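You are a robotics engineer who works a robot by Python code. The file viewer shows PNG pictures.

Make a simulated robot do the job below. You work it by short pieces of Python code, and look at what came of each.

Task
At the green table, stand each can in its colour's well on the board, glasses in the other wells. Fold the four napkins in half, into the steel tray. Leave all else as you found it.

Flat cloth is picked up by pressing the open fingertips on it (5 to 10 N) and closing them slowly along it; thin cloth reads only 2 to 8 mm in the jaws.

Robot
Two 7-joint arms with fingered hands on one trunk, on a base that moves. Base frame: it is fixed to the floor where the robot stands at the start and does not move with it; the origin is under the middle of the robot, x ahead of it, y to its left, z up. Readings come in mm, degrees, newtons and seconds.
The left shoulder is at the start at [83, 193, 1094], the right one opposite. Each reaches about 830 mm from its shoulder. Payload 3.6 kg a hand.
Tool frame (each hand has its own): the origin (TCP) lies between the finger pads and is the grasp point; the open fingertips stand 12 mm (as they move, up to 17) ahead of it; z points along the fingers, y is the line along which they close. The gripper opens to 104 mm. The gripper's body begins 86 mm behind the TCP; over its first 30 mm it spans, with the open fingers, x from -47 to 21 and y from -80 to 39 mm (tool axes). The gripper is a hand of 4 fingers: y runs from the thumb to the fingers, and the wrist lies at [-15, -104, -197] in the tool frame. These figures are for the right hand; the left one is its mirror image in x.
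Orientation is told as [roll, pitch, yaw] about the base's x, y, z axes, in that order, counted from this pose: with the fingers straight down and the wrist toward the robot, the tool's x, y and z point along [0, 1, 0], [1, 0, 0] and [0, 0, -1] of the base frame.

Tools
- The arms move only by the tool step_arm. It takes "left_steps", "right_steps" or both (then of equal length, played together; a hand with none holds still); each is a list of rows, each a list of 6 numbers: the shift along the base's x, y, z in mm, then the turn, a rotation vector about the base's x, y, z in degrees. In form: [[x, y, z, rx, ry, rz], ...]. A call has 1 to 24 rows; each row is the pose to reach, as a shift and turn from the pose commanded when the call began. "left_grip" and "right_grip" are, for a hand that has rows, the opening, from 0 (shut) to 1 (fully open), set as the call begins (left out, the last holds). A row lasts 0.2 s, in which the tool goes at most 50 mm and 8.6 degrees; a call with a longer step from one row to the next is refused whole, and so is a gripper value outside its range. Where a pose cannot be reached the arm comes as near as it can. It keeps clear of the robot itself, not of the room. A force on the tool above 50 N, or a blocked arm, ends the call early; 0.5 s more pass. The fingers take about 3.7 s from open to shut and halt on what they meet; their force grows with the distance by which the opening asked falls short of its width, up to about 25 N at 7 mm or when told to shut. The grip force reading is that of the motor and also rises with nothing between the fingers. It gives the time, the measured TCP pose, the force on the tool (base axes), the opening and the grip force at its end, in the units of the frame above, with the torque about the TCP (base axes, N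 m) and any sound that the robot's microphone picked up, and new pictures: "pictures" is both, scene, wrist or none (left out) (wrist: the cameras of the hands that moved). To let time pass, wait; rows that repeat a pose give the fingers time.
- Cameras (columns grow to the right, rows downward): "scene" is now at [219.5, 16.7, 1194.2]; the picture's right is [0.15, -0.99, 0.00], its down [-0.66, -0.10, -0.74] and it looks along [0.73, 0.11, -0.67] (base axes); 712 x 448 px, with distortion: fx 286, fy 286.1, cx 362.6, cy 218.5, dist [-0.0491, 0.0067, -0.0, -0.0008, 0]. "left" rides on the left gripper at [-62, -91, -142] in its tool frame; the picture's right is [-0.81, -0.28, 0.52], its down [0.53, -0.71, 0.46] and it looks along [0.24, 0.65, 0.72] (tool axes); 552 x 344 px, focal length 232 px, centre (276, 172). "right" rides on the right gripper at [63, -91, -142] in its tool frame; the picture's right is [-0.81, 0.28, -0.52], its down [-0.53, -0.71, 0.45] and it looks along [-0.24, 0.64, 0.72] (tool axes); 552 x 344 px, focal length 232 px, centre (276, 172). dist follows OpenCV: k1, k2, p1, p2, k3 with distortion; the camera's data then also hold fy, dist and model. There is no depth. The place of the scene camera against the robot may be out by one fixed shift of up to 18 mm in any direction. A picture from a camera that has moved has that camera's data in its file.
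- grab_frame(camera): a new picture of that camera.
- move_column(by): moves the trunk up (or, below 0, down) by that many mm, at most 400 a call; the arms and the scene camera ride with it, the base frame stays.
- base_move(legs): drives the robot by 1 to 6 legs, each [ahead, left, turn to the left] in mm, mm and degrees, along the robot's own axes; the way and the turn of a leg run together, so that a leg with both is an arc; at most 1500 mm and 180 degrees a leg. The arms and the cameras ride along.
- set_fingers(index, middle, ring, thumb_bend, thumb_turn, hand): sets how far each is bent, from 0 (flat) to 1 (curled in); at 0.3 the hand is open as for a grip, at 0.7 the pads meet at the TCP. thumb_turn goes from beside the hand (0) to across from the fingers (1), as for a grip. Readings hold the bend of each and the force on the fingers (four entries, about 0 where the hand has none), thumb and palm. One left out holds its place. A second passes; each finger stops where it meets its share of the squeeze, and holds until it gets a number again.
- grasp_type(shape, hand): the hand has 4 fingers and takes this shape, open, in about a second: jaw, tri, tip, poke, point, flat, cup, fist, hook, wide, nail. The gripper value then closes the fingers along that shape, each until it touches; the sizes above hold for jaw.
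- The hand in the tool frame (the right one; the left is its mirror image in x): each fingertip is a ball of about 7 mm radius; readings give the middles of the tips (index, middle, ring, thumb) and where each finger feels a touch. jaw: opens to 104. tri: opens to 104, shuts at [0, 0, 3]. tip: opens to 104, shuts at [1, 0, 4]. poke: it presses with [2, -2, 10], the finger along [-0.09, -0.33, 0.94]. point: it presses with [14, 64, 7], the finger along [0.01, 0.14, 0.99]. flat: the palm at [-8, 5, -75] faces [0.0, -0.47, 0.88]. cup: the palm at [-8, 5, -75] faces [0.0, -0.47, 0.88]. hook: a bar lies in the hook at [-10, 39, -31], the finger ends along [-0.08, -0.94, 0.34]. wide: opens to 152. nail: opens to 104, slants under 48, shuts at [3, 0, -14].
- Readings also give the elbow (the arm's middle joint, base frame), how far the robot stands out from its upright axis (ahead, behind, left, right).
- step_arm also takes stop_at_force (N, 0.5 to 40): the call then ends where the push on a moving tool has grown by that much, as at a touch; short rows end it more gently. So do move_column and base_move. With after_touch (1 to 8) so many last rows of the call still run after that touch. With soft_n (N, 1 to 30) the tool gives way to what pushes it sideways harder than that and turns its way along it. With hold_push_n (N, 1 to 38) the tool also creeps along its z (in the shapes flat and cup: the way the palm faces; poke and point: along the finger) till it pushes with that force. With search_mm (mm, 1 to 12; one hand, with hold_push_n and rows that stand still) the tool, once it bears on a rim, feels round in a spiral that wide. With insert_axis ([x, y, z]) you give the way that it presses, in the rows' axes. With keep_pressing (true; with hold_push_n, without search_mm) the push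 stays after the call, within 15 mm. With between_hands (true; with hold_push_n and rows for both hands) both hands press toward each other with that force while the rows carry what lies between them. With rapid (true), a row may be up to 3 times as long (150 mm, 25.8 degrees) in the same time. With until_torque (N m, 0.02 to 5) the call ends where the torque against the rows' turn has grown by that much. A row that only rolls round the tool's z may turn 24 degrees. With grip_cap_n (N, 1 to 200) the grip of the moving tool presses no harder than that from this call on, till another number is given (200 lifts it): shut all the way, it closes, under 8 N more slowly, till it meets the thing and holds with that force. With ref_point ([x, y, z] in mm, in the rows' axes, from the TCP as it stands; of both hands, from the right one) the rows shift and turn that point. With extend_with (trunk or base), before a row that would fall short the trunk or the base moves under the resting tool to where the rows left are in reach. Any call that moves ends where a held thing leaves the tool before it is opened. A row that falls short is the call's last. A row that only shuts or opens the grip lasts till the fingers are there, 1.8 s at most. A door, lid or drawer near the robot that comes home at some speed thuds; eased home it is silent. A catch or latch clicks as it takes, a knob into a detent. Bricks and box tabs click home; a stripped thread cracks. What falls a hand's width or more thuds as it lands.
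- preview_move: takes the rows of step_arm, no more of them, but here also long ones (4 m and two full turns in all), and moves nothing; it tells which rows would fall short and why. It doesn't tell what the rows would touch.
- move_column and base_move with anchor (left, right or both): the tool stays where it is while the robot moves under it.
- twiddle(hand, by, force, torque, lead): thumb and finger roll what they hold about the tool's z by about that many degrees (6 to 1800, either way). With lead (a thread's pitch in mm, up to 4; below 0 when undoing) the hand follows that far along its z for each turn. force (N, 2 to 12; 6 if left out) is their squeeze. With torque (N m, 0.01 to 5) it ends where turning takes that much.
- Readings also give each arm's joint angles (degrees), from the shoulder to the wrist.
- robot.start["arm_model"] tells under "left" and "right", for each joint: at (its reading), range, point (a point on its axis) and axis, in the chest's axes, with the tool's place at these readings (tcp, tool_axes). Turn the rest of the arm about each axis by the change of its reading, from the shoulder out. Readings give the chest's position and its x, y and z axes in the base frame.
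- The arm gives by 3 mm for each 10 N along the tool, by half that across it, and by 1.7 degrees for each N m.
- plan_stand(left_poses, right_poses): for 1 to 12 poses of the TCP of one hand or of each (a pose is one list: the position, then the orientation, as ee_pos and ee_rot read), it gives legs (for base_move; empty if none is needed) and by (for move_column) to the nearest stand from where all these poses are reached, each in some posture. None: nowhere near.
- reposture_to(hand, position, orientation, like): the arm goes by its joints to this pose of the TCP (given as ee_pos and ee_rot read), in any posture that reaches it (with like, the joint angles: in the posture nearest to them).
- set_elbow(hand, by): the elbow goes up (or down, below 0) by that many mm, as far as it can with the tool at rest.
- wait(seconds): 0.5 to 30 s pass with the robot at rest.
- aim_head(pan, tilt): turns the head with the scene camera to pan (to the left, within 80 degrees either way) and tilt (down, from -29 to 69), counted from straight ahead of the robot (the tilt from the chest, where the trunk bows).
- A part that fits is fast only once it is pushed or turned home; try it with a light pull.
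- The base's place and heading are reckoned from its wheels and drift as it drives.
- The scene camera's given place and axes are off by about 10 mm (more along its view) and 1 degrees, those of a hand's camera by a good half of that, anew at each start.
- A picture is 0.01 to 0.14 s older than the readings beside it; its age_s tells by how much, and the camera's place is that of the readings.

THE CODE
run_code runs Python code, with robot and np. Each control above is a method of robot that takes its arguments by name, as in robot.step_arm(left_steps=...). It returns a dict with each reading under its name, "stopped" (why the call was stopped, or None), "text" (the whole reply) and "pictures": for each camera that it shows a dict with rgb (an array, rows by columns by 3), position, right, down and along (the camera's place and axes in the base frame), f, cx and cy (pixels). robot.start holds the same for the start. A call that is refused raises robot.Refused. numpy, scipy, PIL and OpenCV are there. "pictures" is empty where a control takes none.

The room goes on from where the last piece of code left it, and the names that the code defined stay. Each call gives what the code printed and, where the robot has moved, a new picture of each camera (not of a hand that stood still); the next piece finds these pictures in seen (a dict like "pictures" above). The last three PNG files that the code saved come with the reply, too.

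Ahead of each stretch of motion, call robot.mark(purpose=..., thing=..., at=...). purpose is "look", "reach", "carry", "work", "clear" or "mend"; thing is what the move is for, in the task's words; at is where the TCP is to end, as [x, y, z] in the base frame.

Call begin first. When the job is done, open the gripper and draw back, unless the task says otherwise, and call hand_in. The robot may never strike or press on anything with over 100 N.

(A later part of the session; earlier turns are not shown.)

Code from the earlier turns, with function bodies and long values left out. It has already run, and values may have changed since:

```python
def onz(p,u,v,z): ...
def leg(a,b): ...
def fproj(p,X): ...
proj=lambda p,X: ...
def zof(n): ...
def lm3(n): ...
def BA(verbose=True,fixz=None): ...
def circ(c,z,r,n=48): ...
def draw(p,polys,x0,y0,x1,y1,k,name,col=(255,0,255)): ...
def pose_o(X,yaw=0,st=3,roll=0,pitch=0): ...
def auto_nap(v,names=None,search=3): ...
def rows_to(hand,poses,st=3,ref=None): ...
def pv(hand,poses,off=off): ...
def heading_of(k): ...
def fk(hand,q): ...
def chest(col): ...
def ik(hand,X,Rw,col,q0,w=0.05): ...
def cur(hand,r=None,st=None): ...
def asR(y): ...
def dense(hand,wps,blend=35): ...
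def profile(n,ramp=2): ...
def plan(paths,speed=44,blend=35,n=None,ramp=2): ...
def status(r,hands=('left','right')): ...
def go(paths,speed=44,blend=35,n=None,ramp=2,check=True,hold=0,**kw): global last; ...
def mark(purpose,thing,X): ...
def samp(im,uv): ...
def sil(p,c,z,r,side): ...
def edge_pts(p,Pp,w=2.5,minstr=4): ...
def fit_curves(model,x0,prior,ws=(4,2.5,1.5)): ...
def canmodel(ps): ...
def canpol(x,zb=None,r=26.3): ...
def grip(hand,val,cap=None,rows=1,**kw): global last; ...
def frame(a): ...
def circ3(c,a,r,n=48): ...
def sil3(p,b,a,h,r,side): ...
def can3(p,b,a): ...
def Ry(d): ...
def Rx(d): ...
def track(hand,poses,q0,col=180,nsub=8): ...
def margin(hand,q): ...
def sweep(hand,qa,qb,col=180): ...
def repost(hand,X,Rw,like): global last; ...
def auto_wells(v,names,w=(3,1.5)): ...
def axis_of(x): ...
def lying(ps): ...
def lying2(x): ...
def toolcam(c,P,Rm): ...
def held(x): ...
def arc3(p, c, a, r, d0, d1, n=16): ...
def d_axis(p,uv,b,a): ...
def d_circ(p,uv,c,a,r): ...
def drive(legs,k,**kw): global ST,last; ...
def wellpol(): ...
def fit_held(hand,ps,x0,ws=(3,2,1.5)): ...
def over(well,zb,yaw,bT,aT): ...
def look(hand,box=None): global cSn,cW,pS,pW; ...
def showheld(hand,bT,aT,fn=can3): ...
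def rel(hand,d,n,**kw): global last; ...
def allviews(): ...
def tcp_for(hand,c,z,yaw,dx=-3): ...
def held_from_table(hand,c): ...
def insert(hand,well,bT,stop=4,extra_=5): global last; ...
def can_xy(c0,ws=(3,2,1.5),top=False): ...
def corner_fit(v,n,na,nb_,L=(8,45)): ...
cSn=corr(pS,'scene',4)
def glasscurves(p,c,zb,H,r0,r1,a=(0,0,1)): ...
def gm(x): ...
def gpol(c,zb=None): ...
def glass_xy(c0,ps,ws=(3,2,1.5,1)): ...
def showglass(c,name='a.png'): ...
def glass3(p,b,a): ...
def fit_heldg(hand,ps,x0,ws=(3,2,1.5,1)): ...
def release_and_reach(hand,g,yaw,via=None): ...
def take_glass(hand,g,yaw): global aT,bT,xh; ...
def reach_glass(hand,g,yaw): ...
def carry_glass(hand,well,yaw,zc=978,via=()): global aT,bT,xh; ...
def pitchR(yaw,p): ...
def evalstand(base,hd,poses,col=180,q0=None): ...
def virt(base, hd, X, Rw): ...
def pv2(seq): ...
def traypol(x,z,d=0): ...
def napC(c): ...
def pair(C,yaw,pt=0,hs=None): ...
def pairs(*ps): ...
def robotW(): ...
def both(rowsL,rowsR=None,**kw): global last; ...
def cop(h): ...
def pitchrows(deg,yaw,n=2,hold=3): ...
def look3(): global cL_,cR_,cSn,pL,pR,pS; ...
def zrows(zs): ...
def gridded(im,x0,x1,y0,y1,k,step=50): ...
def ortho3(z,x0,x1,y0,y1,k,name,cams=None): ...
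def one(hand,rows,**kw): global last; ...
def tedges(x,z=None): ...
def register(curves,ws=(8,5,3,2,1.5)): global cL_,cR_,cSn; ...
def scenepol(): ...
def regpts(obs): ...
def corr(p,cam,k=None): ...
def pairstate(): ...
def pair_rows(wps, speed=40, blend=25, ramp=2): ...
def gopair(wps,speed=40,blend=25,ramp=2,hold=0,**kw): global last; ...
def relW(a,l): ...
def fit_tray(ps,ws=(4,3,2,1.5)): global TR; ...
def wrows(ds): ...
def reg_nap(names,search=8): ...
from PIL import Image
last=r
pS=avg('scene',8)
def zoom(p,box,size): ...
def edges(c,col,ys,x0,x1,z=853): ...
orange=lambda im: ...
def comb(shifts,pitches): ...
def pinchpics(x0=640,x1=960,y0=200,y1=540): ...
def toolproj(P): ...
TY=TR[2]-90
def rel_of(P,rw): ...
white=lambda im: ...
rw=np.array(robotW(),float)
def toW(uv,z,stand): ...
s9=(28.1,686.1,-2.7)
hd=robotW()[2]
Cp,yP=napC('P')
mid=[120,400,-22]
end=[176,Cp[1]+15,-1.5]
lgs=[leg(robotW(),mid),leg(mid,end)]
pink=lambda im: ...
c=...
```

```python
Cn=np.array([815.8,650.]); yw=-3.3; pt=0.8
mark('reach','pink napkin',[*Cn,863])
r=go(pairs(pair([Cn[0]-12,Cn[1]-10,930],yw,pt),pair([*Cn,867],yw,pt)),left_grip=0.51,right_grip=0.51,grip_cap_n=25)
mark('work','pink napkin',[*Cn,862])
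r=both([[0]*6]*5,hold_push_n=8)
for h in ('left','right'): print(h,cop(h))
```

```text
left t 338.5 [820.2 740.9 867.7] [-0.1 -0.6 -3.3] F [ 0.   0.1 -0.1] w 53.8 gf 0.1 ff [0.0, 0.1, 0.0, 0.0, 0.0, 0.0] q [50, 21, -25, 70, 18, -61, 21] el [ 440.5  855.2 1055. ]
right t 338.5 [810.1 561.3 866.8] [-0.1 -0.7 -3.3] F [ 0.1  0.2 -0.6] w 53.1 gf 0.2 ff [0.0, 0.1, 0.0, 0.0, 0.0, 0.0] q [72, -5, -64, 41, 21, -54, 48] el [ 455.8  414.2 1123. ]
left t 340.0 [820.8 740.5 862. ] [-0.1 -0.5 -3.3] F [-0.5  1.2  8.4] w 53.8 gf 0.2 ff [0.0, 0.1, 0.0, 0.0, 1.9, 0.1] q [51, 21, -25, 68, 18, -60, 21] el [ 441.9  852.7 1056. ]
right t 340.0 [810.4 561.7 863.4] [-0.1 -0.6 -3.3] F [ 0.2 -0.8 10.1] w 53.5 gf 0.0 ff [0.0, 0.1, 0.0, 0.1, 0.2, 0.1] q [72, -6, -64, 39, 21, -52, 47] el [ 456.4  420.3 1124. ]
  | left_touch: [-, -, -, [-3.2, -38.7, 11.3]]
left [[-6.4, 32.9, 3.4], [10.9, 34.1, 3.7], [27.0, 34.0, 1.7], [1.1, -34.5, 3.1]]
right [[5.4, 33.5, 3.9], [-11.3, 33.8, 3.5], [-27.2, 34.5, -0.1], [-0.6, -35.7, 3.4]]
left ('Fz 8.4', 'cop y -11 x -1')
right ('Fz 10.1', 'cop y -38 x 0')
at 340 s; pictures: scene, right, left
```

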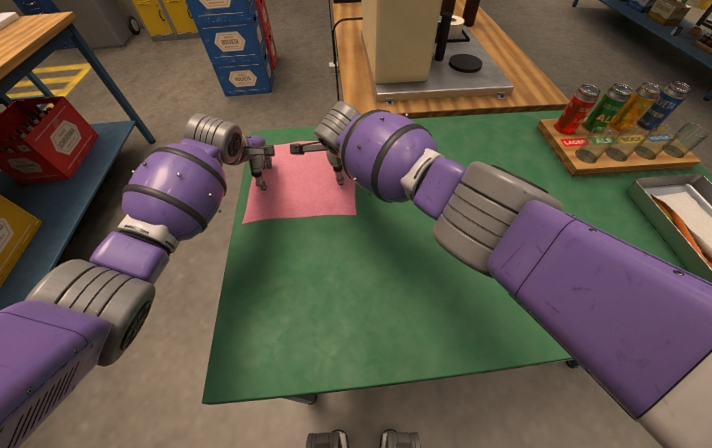

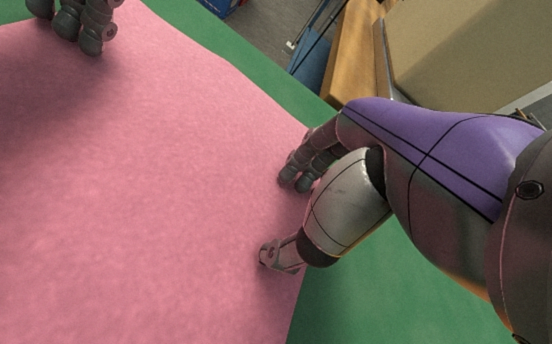

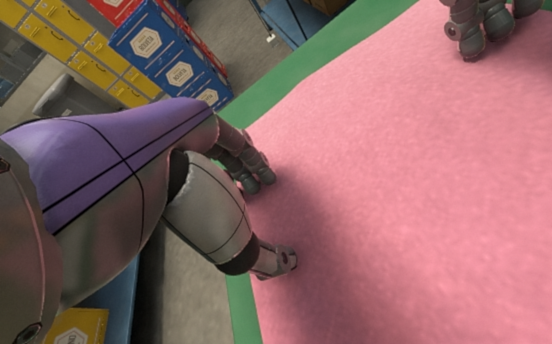

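```python
r=both(pitchrows(0,yw,n=1,hold=3),pitchrows(-0.5,yw,n=1,hold=3),hold_push_n=9)
for h in ('left','right'): print(h,cop(h))
```

```text
left t 341.3 [821.  740.8 861.9] [-0.1 -0.6 -3.3] F [-1.5  0.4  7.3] w 53.5 gf 0.0 ff [0.0, 0.0, 0.0, 0.1, 1.8, 0.0] q [50, 21, -25, 68, 18, -60, 21] el [ 441.9  852.7 1055. ]
right t 341.3 [810.4 561.4 863.2] [-0.1 -0.3 -3.1] F [ 0.2 -1.6  8.6] w 53.5 gf 0.0 ff [0.0, 0.0, 0.0, 0.1, 0.0, 0.0] q [72, -6, -64, 38, 21, -52, 46] el [ 456.4  420.3 1125. ]
  | left_touch: [-, -, -, [-4.8, -38.9, 11.2]]
left [[-6.4, 32.9, 3.4], [10.4, 33.9, 3.0], [27.0, 34.0, 1.7], [1.1, -34.5, 3.1]]
right [[5.4, 33.5, 3.9], [-11.3, 33.8, 3.5], [-27.2, 34.5, -0.1], [0.0, -35.4, 3.0]]
left ('Fz 7.3', 'cop y -22 x -2')
right ('Fz 8.6', 'cop y -35 x -0')
at 341 s; pictures: scene
```

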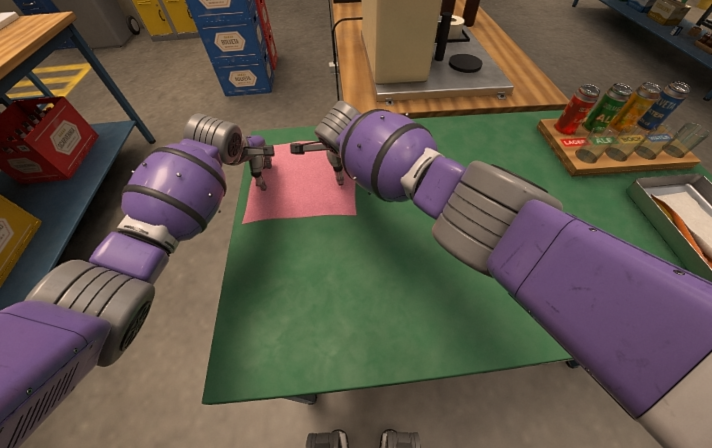

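```python
r=both(pitchrows(0,yw,n=1,hold=6),pitchrows(-0.22,yw,n=1,hold=6),hold_push_n=9,left_grip=0.22,right_grip=0.22,grip_cap_n=25)
for h in ('left','right'): print(h,cop(h))
pinchpics(660,970,500,830)
```

```text
left t 343.2 [823.5 739.7 861.2] [-0.3 -1.5 -3.3] F [ 2.7  0.5 11.9] w 11.6 gf 2.1 ff [0.1, 0.0, 0.0, 0.0, 0.5, 0.0] q [50, 20, -25, 68, 18, -58, 21] el [ 440.7  852.  1055. ]
right t 343.2 [813.  561.5 861.8] [ 0.1 -0.9 -3.2] F [ 3.3 -2.5 11.5] w 12.2 gf 2.0 ff [0.0, 0.1, 0.1, 0.1, 0.0, 0.1] q [72, -6, -64, 37, 21, -51, 47] el [ 456.3  423.4 1126. ]
  | left_touch: [-, -, -, [-4.1, -11.8, 11.1]]
left [[-5.2, 8.5, 2.9], [11.0, 11.2, 3.0], [27.2, 7.4, 0.0], [-0.1, -9.3, 0.8]]
right [[5.8, 7.9, 2.9], [-9.9, 9.2, 3.1], [-28.7, 5.7, -0.4], [0.3, -9.6, 1.0]]
left ('Fz 11.8', 'cop y 9 x -5')
right ('Fz 11.4', 'cop y 7 x 7')
at 345 s; pictures: scene, right, left, a.png, b.png, c.png
```

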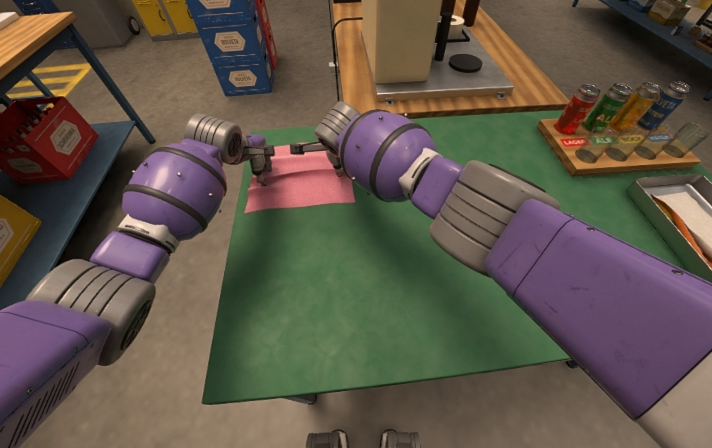

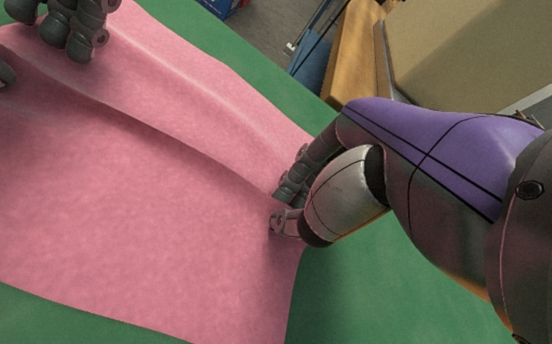

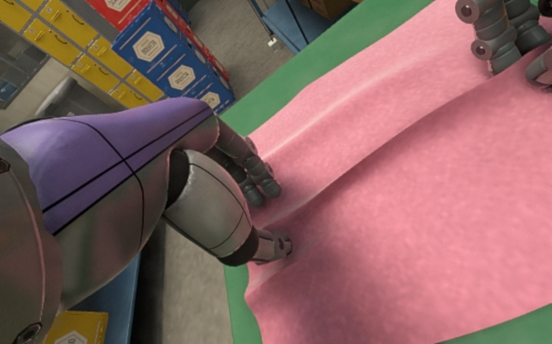

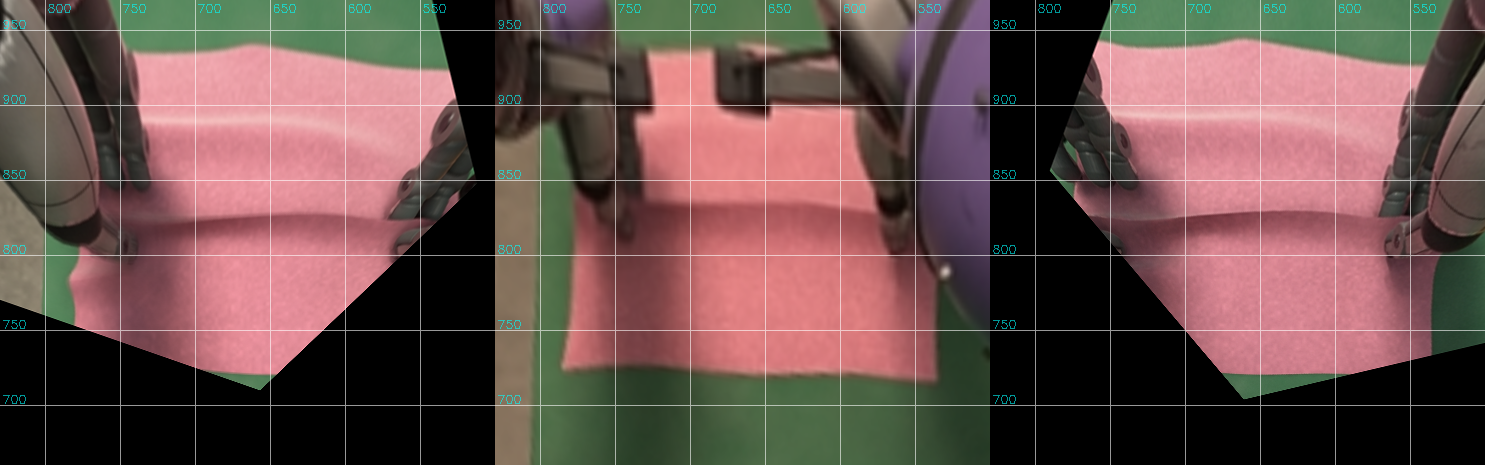

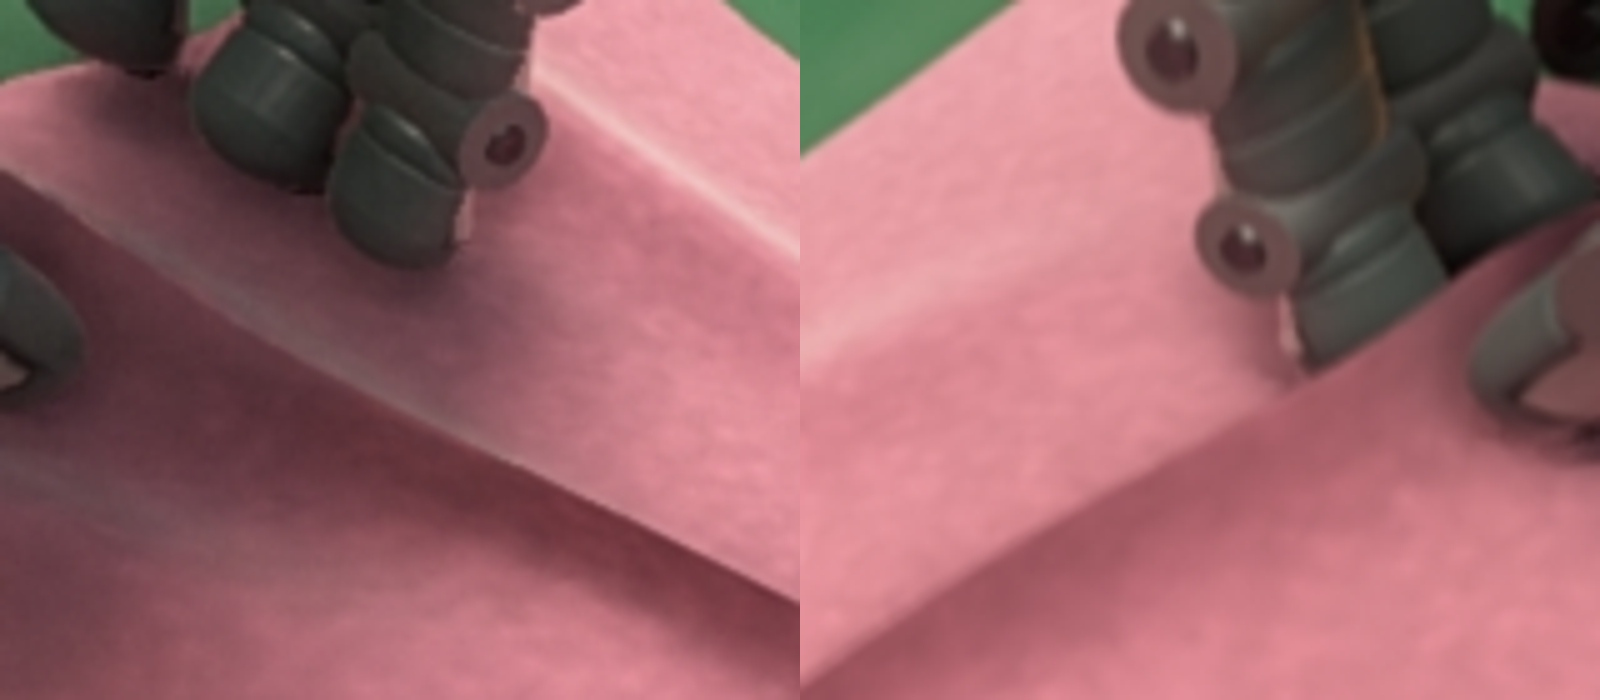

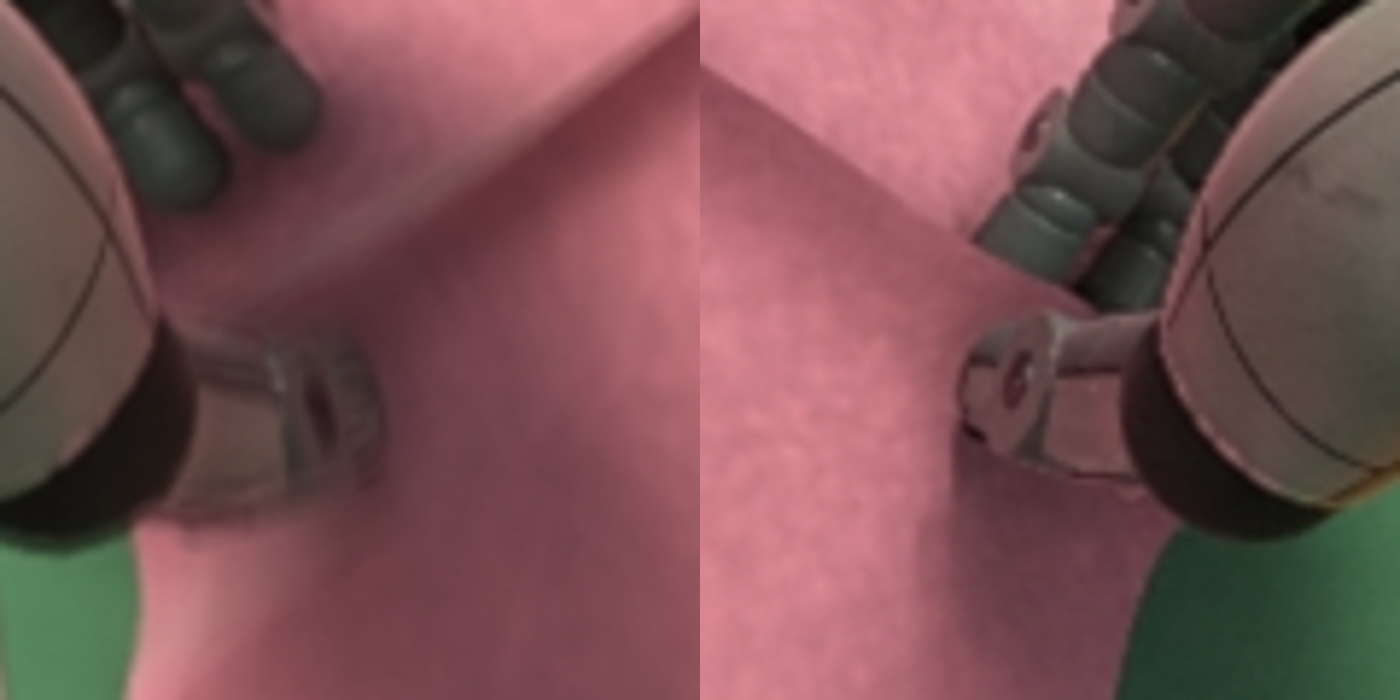

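```python
r=robot.wait(seconds=0.5); last=r
status(r)
for h in ('left','right'): print(h,cop(h), r[h+'_fingertips'])
```

```text
left t 345.6 [822.6 740.2 863.2] [-0.2 -0.8 -3.3] F [ 0.3  1.2 14.6] w 22.8 gf 0.1 ff [0.1, 0.1, 0.0, 0.0, 11.2, 0.0] q [51, 20, -25, 68, 18, -60, 20] el [ 442.6  851.5 1056. ]
right t 345.6 [812.4 561.9 862.5] [-0.1 -0.8 -3. ] F [ 3.3 -1.9 11.4] w 8.9 gf 0.5 ff [0.0, 0.0, 0.0, 0.0, 0.5, 0.0] q [72, -6, -64, 37, 21, -51, 47] el [ 456.3  423.4 1126. ]
  | left_touch: [-, -, -, [-3.6, -27.3, 12.9]]
  | right_touch: [-, -, -, [3.0, -11.9, 11.3]]
left ('Fz 14.6', 'cop y -27 x -5') [[-6.0, 18.9, 3.9], [11.3, 17.4, 3.9], [28.1, 19.0, 0.1], [0.3, -23.3, 4.1]]
right ('Fz 11.3', 'cop y -1 x -1') [[5.8, 7.9, 2.9], [-10.9, 9.9, 3.6], [-27.4, 3.5, -0.3], [0.7, -9.7, 1.7]]
at 346 s; pictures: scene, left
```

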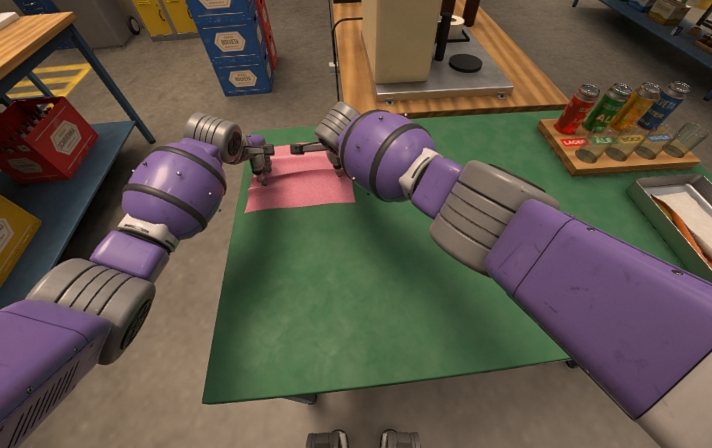

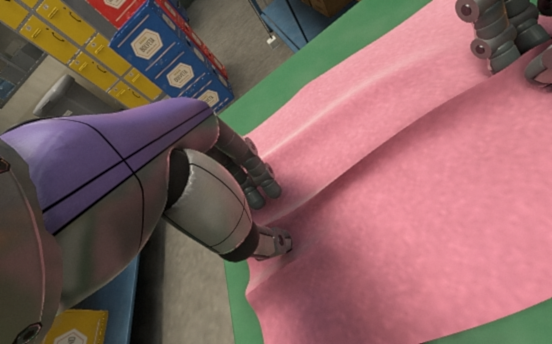

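```python
mark('mend','pink napkin',[833,650,863])
RL=pitchR(yw,0.65); RR=pitchR(yw,0.1)
# rows are relative to the commanded pose, which lies below the measured one by the preload
dl=[[0,0,7],[3,0,13],[8,0,14],[14,0,14],[17,0,13],[17,0,9]]
dr=[[0,0,6],[3,0,12],[8,0,13],[14,0,13],[17,0,12],[17,0,8]]
r=both(wrows([np.array(x,float) for x in dl]),wrows([np.array(x,float) for x in dr]),left_grip=0.50,right_grip=0.50,grip_cap_n=25)
pinchpics(660,970,500,830)
```

```text
left t 347.8 [837.6 740.8 862.8] [-0.1 -0.8 -3.3] F [ 0.4 -0.1  0.4] w 51.8 gf 0.0 ff [0.1, 0.0, 0.1, 0.0, 0.0, 0.0] q [54, 19, -25, 62, 19, -58, 19] el [ 454.1  844.2 1065. ]
right t 347.8 [827.3 561.3 863.3] [-0.1 -0.3 -3.2] F [ 0.1 -0.   0.2] w 52.1 gf 0.0 ff [0.1, 0.0, 0.0, 0.0, 0.0, 0.0] q [78, -12, -74, 22, 34, -44, 44] el [ 466.2  451.8 1154. ]
left [[-6.4, 33.5, 4.4], [10.6, 33.1, 4.1], [28.3, 33.3, -0.4], [-0.8, -34.3, 2.8]]
right [[6.2, 32.9, 4.3], [-11.1, 34.3, 3.4], [-26.4, 33.6, -0.2], [-0.3, -33.2, 2.7]]
at 348 s; pictures: scene, right, left, a.png, b.png, c.png
```

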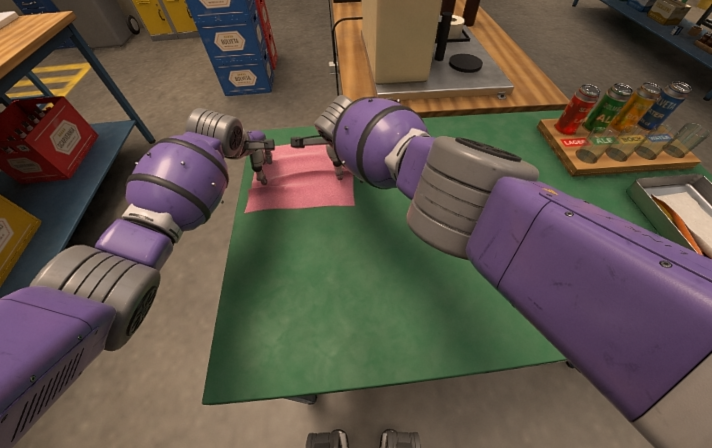

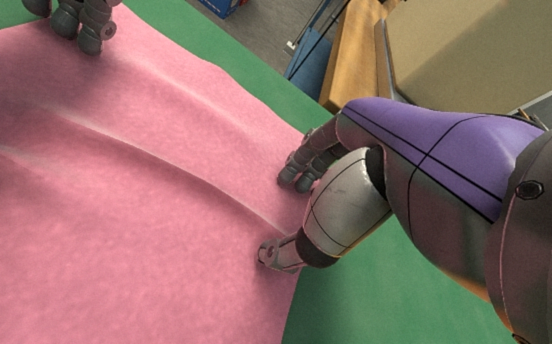

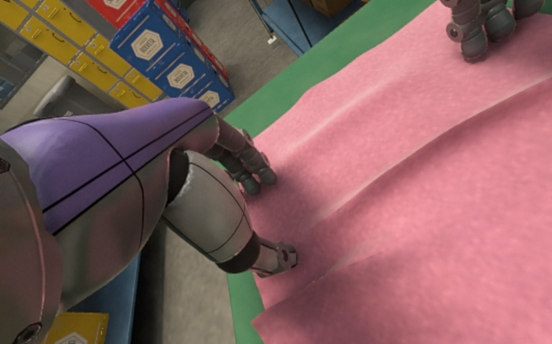

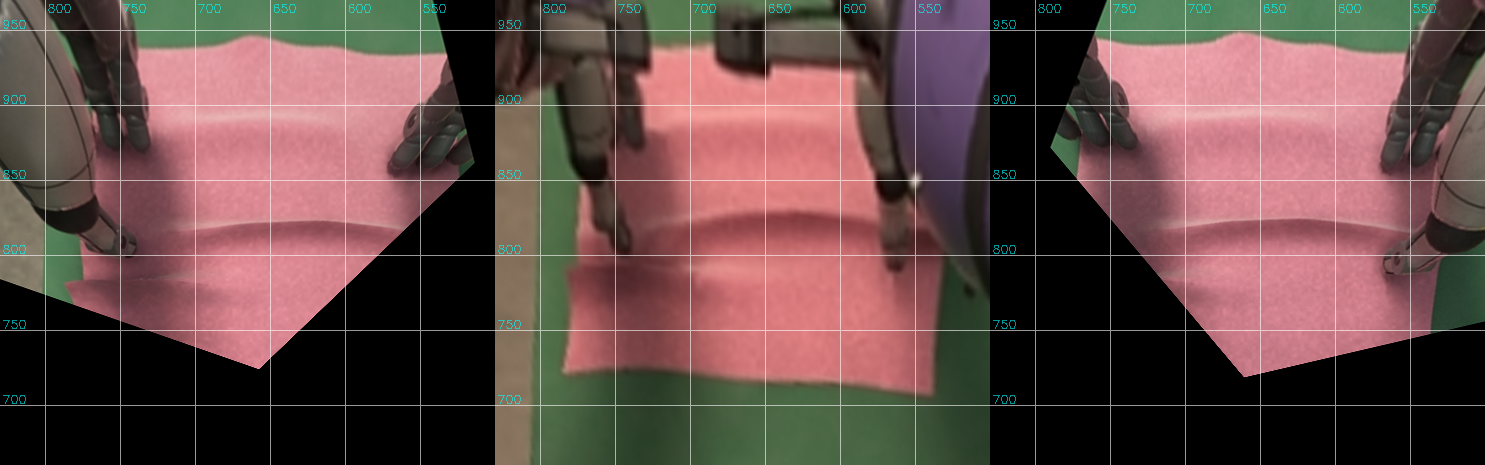

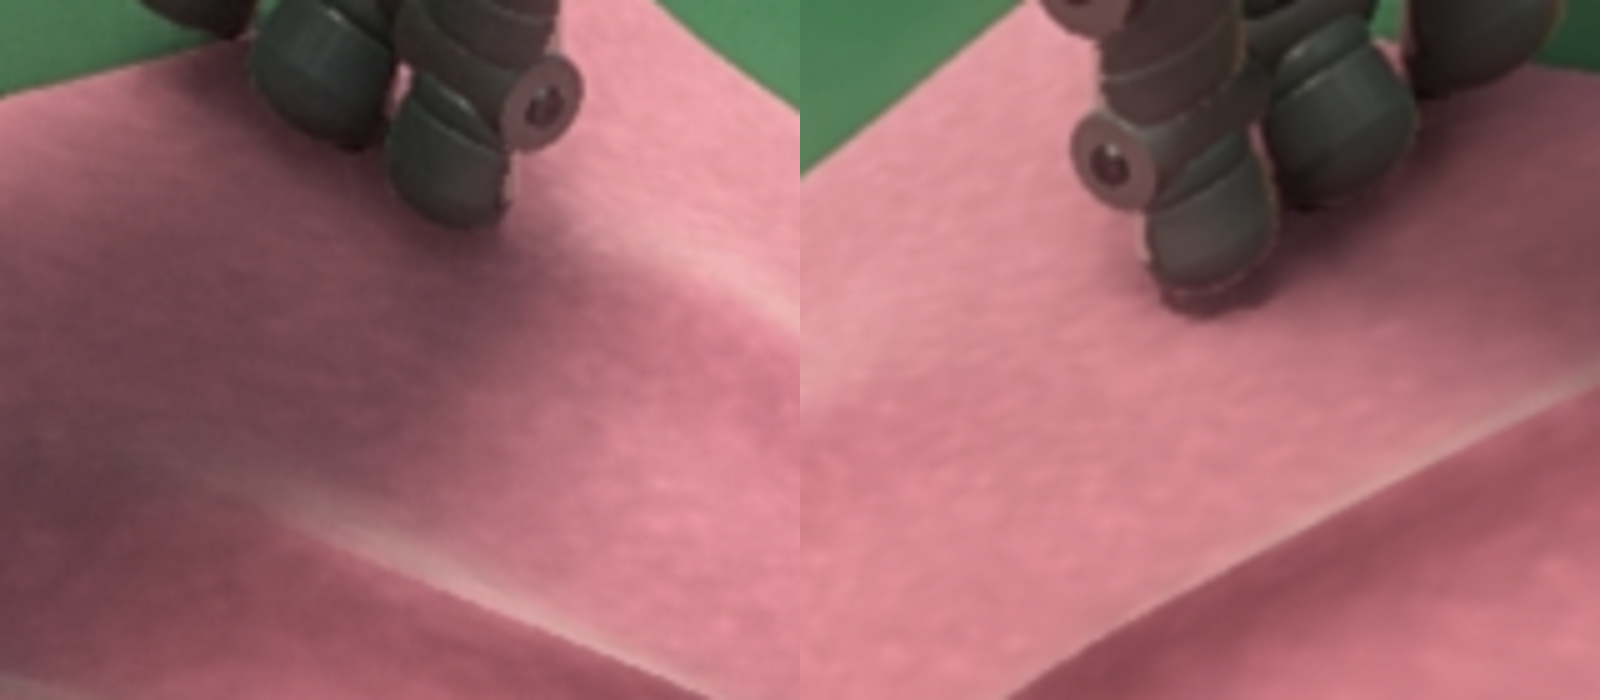

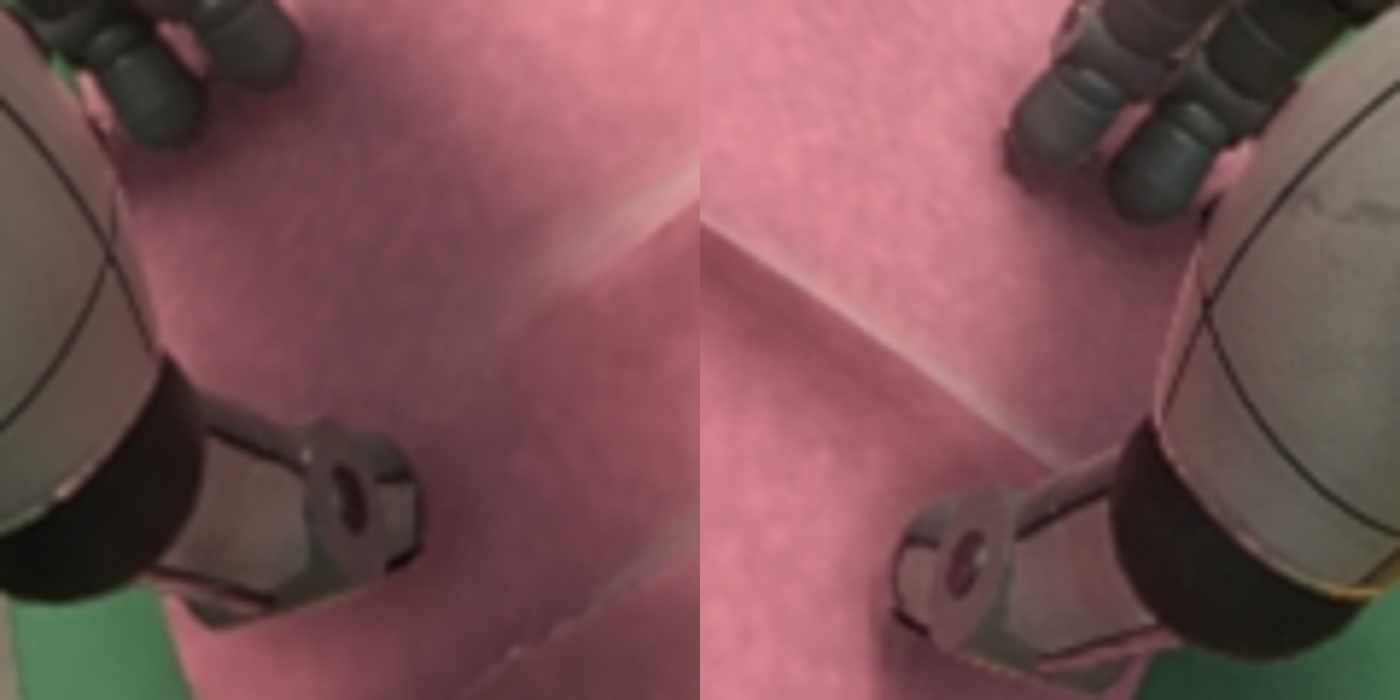

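```python
mark('work','pink napkin',[828,650,862])
rl=comb([[-4,0,1],[-7,0,1],[-7,0,0]],[-0.05,-0.1,-0.1]); rr=comb([[0,0,0]]*3,[-0.05,-0.1,-0.1])
r=both(rl,rr)
r=both([[0]*6]*4,hold_push_n=8)
for h in ('left','right'): print(h,cop(h))
```

```text
left t 348.8 [831.1 741.5 862.7] [-0.1 -0.7 -3.3] F [ 1.7 -0.6  2.7] w 51.2 gf 0.1 ff [0.1, 0.1, 0.0, 0.0, 0.1, 0.0] q [52, 20, -25, 65, 18, -58, 20] el [ 448.8  847.7 1061. ]
right t 348.8 [827.2 561.2 863.1] [-0.1 -0.4 -3.2] F [ 1.2 -0.3  2.4] w 52.1 gf 0.1 ff [0.1, 0.0, 0.0, 0.0, 0.1, 0.0] q [78, -12, -74, 22, 34, -43, 44] el [ 466.2  451.8 1154. ]
left [[-6.4, 33.5, 4.4], [10.6, 33.1, 4.1], [28.3, 33.3, -0.4], [-0.2, -33.3, 2.8]]
right [[6.2, 32.9, 4.3], [-11.4, 32.4, 4.3], [-26.4, 33.6, -0.2], [-0.3, -33.2, 2.7]]
left t 350.1 [831.5 741.1 862.6] [-0.1 -0.6 -3.3] F [ 2.5 -0.4  9.1] w 52.1 gf 0.1 ff [0.0, 0.1, 0.0, 0.0, 0.3, 0.0] q [52, 20, -25, 64, 18, -58, 19] el [ 449.5  846.5 1062. ]
right t 350.1 [826.5 561.9 863.2] [ 0.1 -0.1 -3.1] F [1.1 0.1 8. ] w 51.5 gf 0.1 ff [0.0, 0.1, 0.0, 0.0, 0.0, 0.1] q [78, -13, -74, 20, 36, -43, 43] el [ 466.8  457.9 1156. ]
left [[-6.4, 33.5, 4.4], [10.6, 33.1, 4.1], [28.3, 33.3, -0.4], [-0.2, -33.3, 2.8]]
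right [[6.2, 32.9, 4.3], [-11.4, 32.4, 4.3], [-26.4, 33.6, -0.2], [0.0, -33.1, 2.5]]
left ('Fz 9.1', 'cop y -39 x 0')
right ('Fz 8.0', 'cop y -21 x 4')
at 350 s; pictures: scene, left
```

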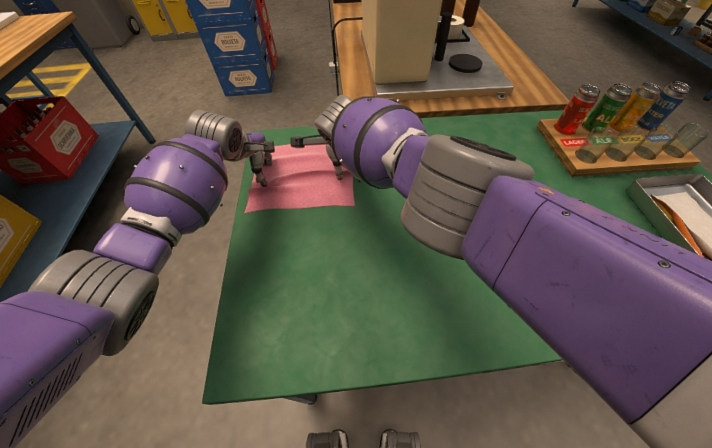

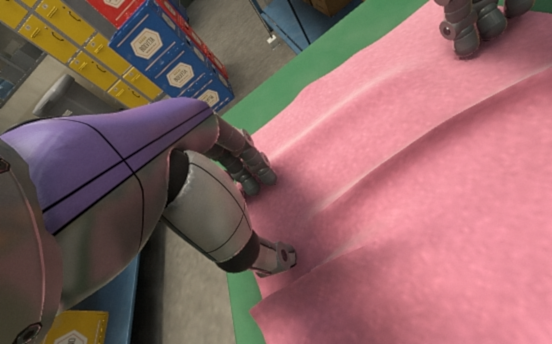

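```python
fr=[0,0.15,0.35,0.55,0.75,0.9,1,1]
rl=comb([[-5*f,0,0] for f in fr],[-0.45]*8); rr=comb([[-13*f,0,0] for f in fr],[-0.25]*8)
r=both(rl,rr,hold_push_n=9,left_grip=0.0,right_grip=0.0,grip_cap_n=18)
for h in ('left','right'): print(h,cop(h))
```

```text
left t 352.4 [827.3 741.  860.3] [-0.  -0.5 -3.3] F [ 2.4 -0.7  5.3] w 16.5 gf 17.8 ff [0.0, 0.0, 0.1, 0.0, 0.0, 0.0] q [52, 20, -25, 66, 18, -59, 20] el [ 446.2  849.5 1058. ]
right t 352.4 [816.5 562.7 862.6] [ 0.2 -0.1 -2.9] F [4.5 0.2 6.2] w 30.0 gf 17.8 ff [0.0, 0.1, 0.1, 0.1, 0.1, 0.0] q [76, -6, -75, 34, 32, -48, 49] el [ 464.8  424.2 1142. ]
left [[-6.7, 12.2, 2.2], [11.1, 7.5, 2.1], [28.2, 11.9, 0.9], [-1.8, -1.2, -2.1]]
right [[5.8, 17.0, 1.7], [-11.1, 33.3, 3.3], [-27.8, 24.7, -0.4], [2.0, 2.8, -3.3]]
left ('Fz 5.3', 'cop y -3 x 4')
right ('Fz 6.2', 'cop y 26 x -14')
at 353 s; pictures: scene, right, left
```

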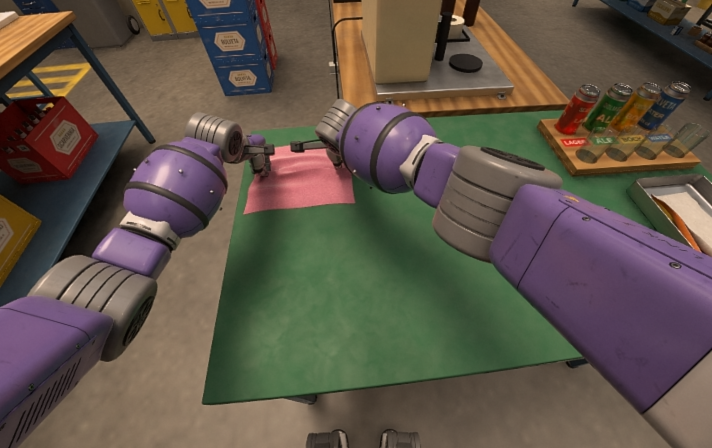

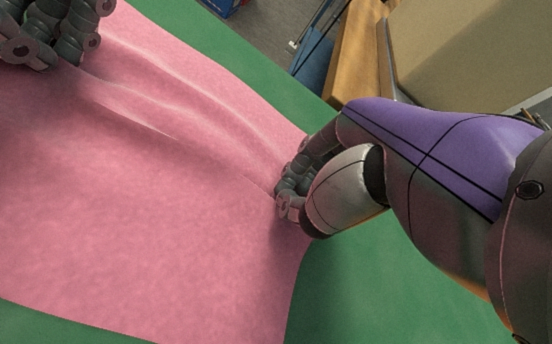

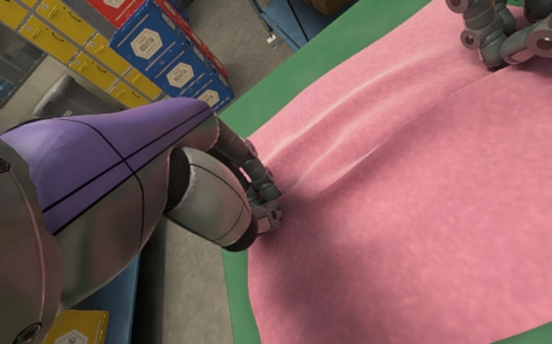

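```python
pinchpics(660,970,500,830)
```

```text
at 353 s; pictures: a.png, b.png, c.png
```

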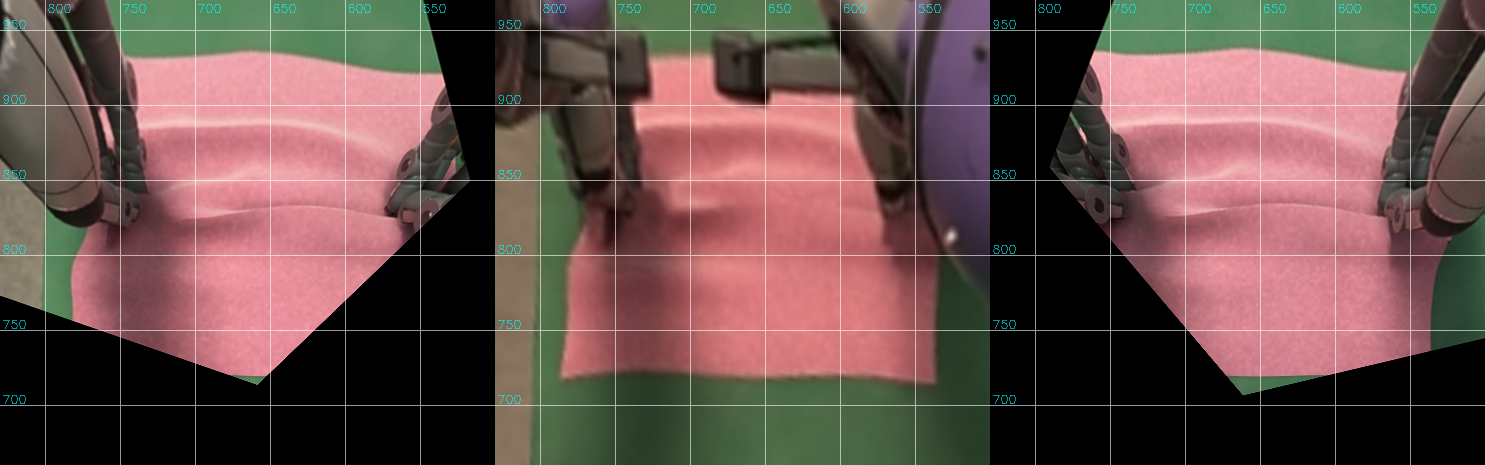

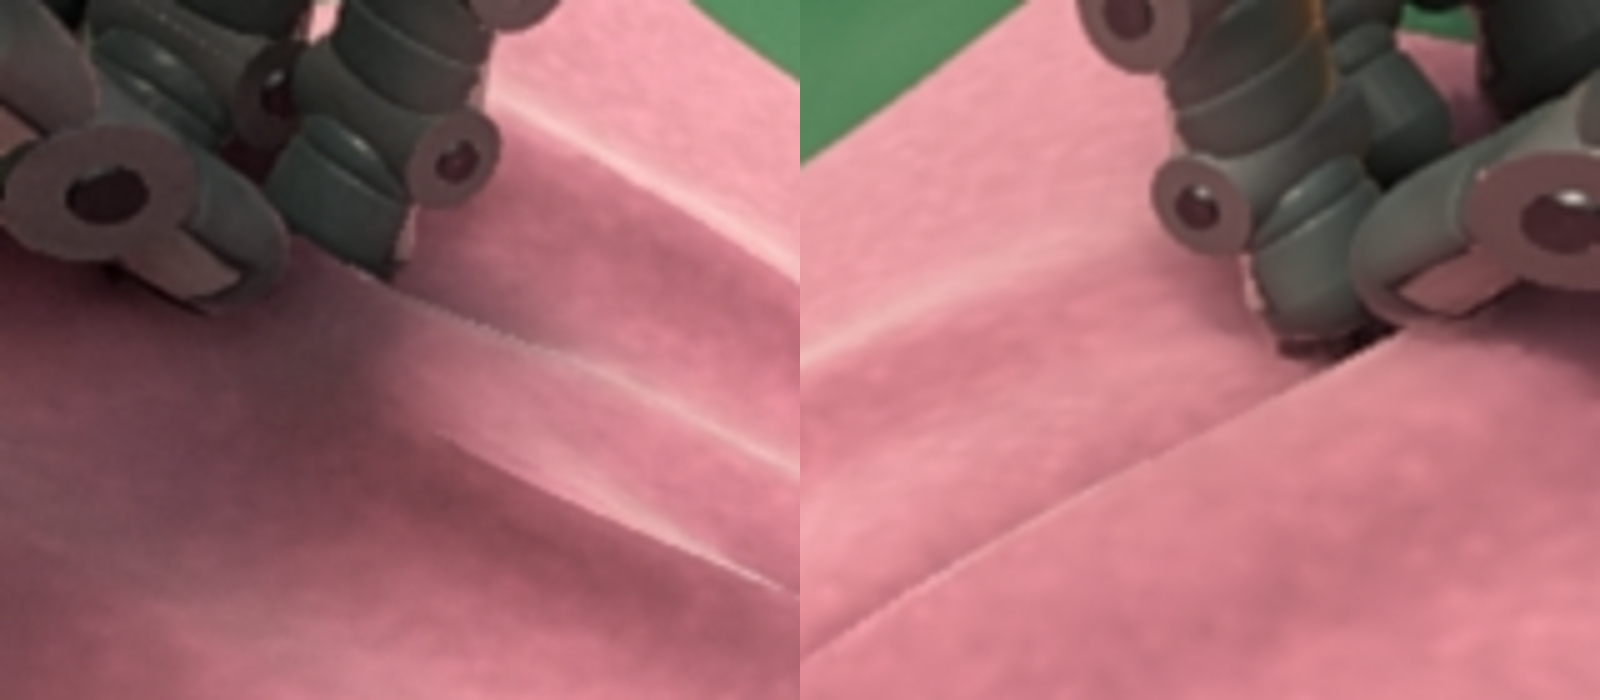

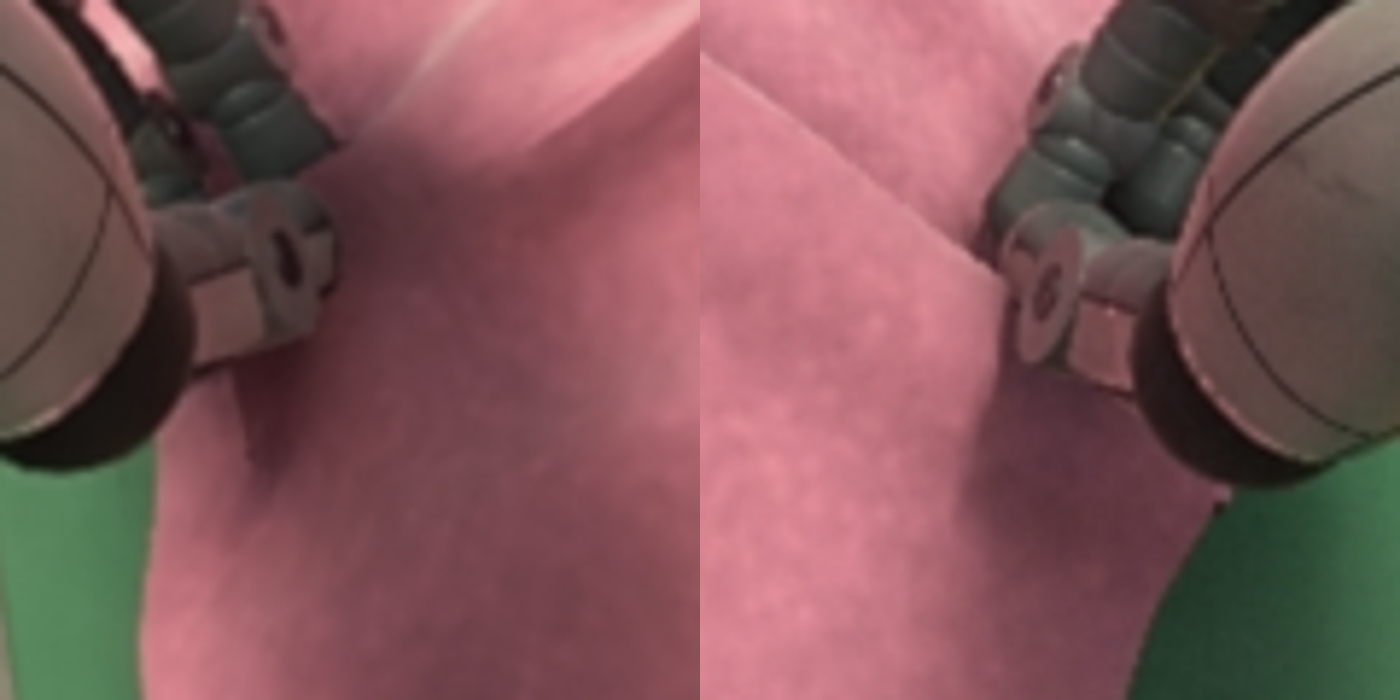

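```python
mark('mend','pink napkin',[713,658,865])
r=both(wrows([np.array(x,float) for x in [[0,0,10],[0,0,22],[-8,0,32]]]),left_grip=0.40,right_grip=0.40,grip_cap_n=25)
Rf=pitchR(yw,-4)
paths={'left':[(np.array([724,748,890.]),Rf),(np.array([718,748,868.]),Rf)],
       'right':[(np.array([718,568,890.]),Rf),(np.array([712,568,868.]),Rf)]}
r=go(paths,speed=30,blend=12,left_grip=0.40,right_grip=0.40)
r=both([[0]*6]*4,hold_push_n=6)
look3()
ortho3(853,640,970,500,830,1.5,'a.png')
```

```text
left t 353.9 [817.5 741.4 890.3] [ 0.  -0.4 -3.3] F [ 0.2  0.1 -0.2] w 40.6 gf 0.0 ff [0.0, 0.0, 0.0, 0.0, 0.0, 0.0] q [51, 22, -24, 74, 19, -65, 21] el [ 441.8  860.  1058. ]
right t 353.9 [805.8 561.1 891.8] [ 0.1  0.3 -3.1] F [ 0.1 -0.  -0.4] w 41.2 gf 0.1 ff [0.0, 0.1, 0.1, 0.0, 0.1, 0.1] q [79, 0, -79, 48, 34, -56, 55] el [ 469.5  388.7 1149. ]
left [[-5.7, 26.5, 3.3], [11.8, 29.0, 3.9], [27.7, 28.7, 0.1], [-0.8, -28.4, 2.7]]
right [[5.8, 27.3, 4.2], [-11.4, 27.8, 3.9], [-28.1, 27.9, -0.2], [-0.2, -29.7, 3.3]]
left t 356.3 [718.5 747.2 868.1] [ 0.   4.1 -3.2] F [0.2 0.  0.1] w 40.9 gf 0.1 ff [0.1, 0.1, 0.0, 0.0, 0.0, 0.1] q [35, 28, -22, 96, 18, -75, 27] el [ 375.8  898.9 1025. ]
right t 356.3 [712.9 567.7 867.4] [ 0.1  3.9 -3.3] F [ 0.3 -0.2 -0.2] w 41.2 gf 0.1 ff [0.0, 0.0, 0.0, 0.0, 0.1, 0.0] q [73, 11, -82, 76, 29, -69, 68] el [ 444.9  333.2 1117. ]
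left t 357.6 [718.5 748.1 863.8] [-0.1  3.5 -3.2] F [0.8 1.  7. ] w 42.6 gf 0.0 ff [0.0, 0.1, 0.0, 0.0, 0.0, 0.0] q [34, 28, -22, 96, 18, -73, 28] el [ 372.6  898.8 1024. ]
right t 357.6 [713.1 568.1 864.6] [ 0.1  3.3 -3.3] F [ 1.1 -1.7  8.4] w 41.6 gf 0.1 ff [0.1, 0.1, 0.0, 0.1, 0.0, 0.0] q [72, 11, -82, 76, 28, -68, 68] el [ 443.9  333.5 1116. ]
left [[-5.9, 26.3, 2.4], [11.8, 29.0, 3.9], [27.7, 28.7, 0.1], [0.3, -29.7, 2.5]]
right [[5.8, 27.3, 4.2], [-11.4, 27.8, 3.9], [-28.4, 29.7, -0.4], [-0.2, -29.7, 3.3]]
at 358 s; pictures: scene, right, left, a.png
```

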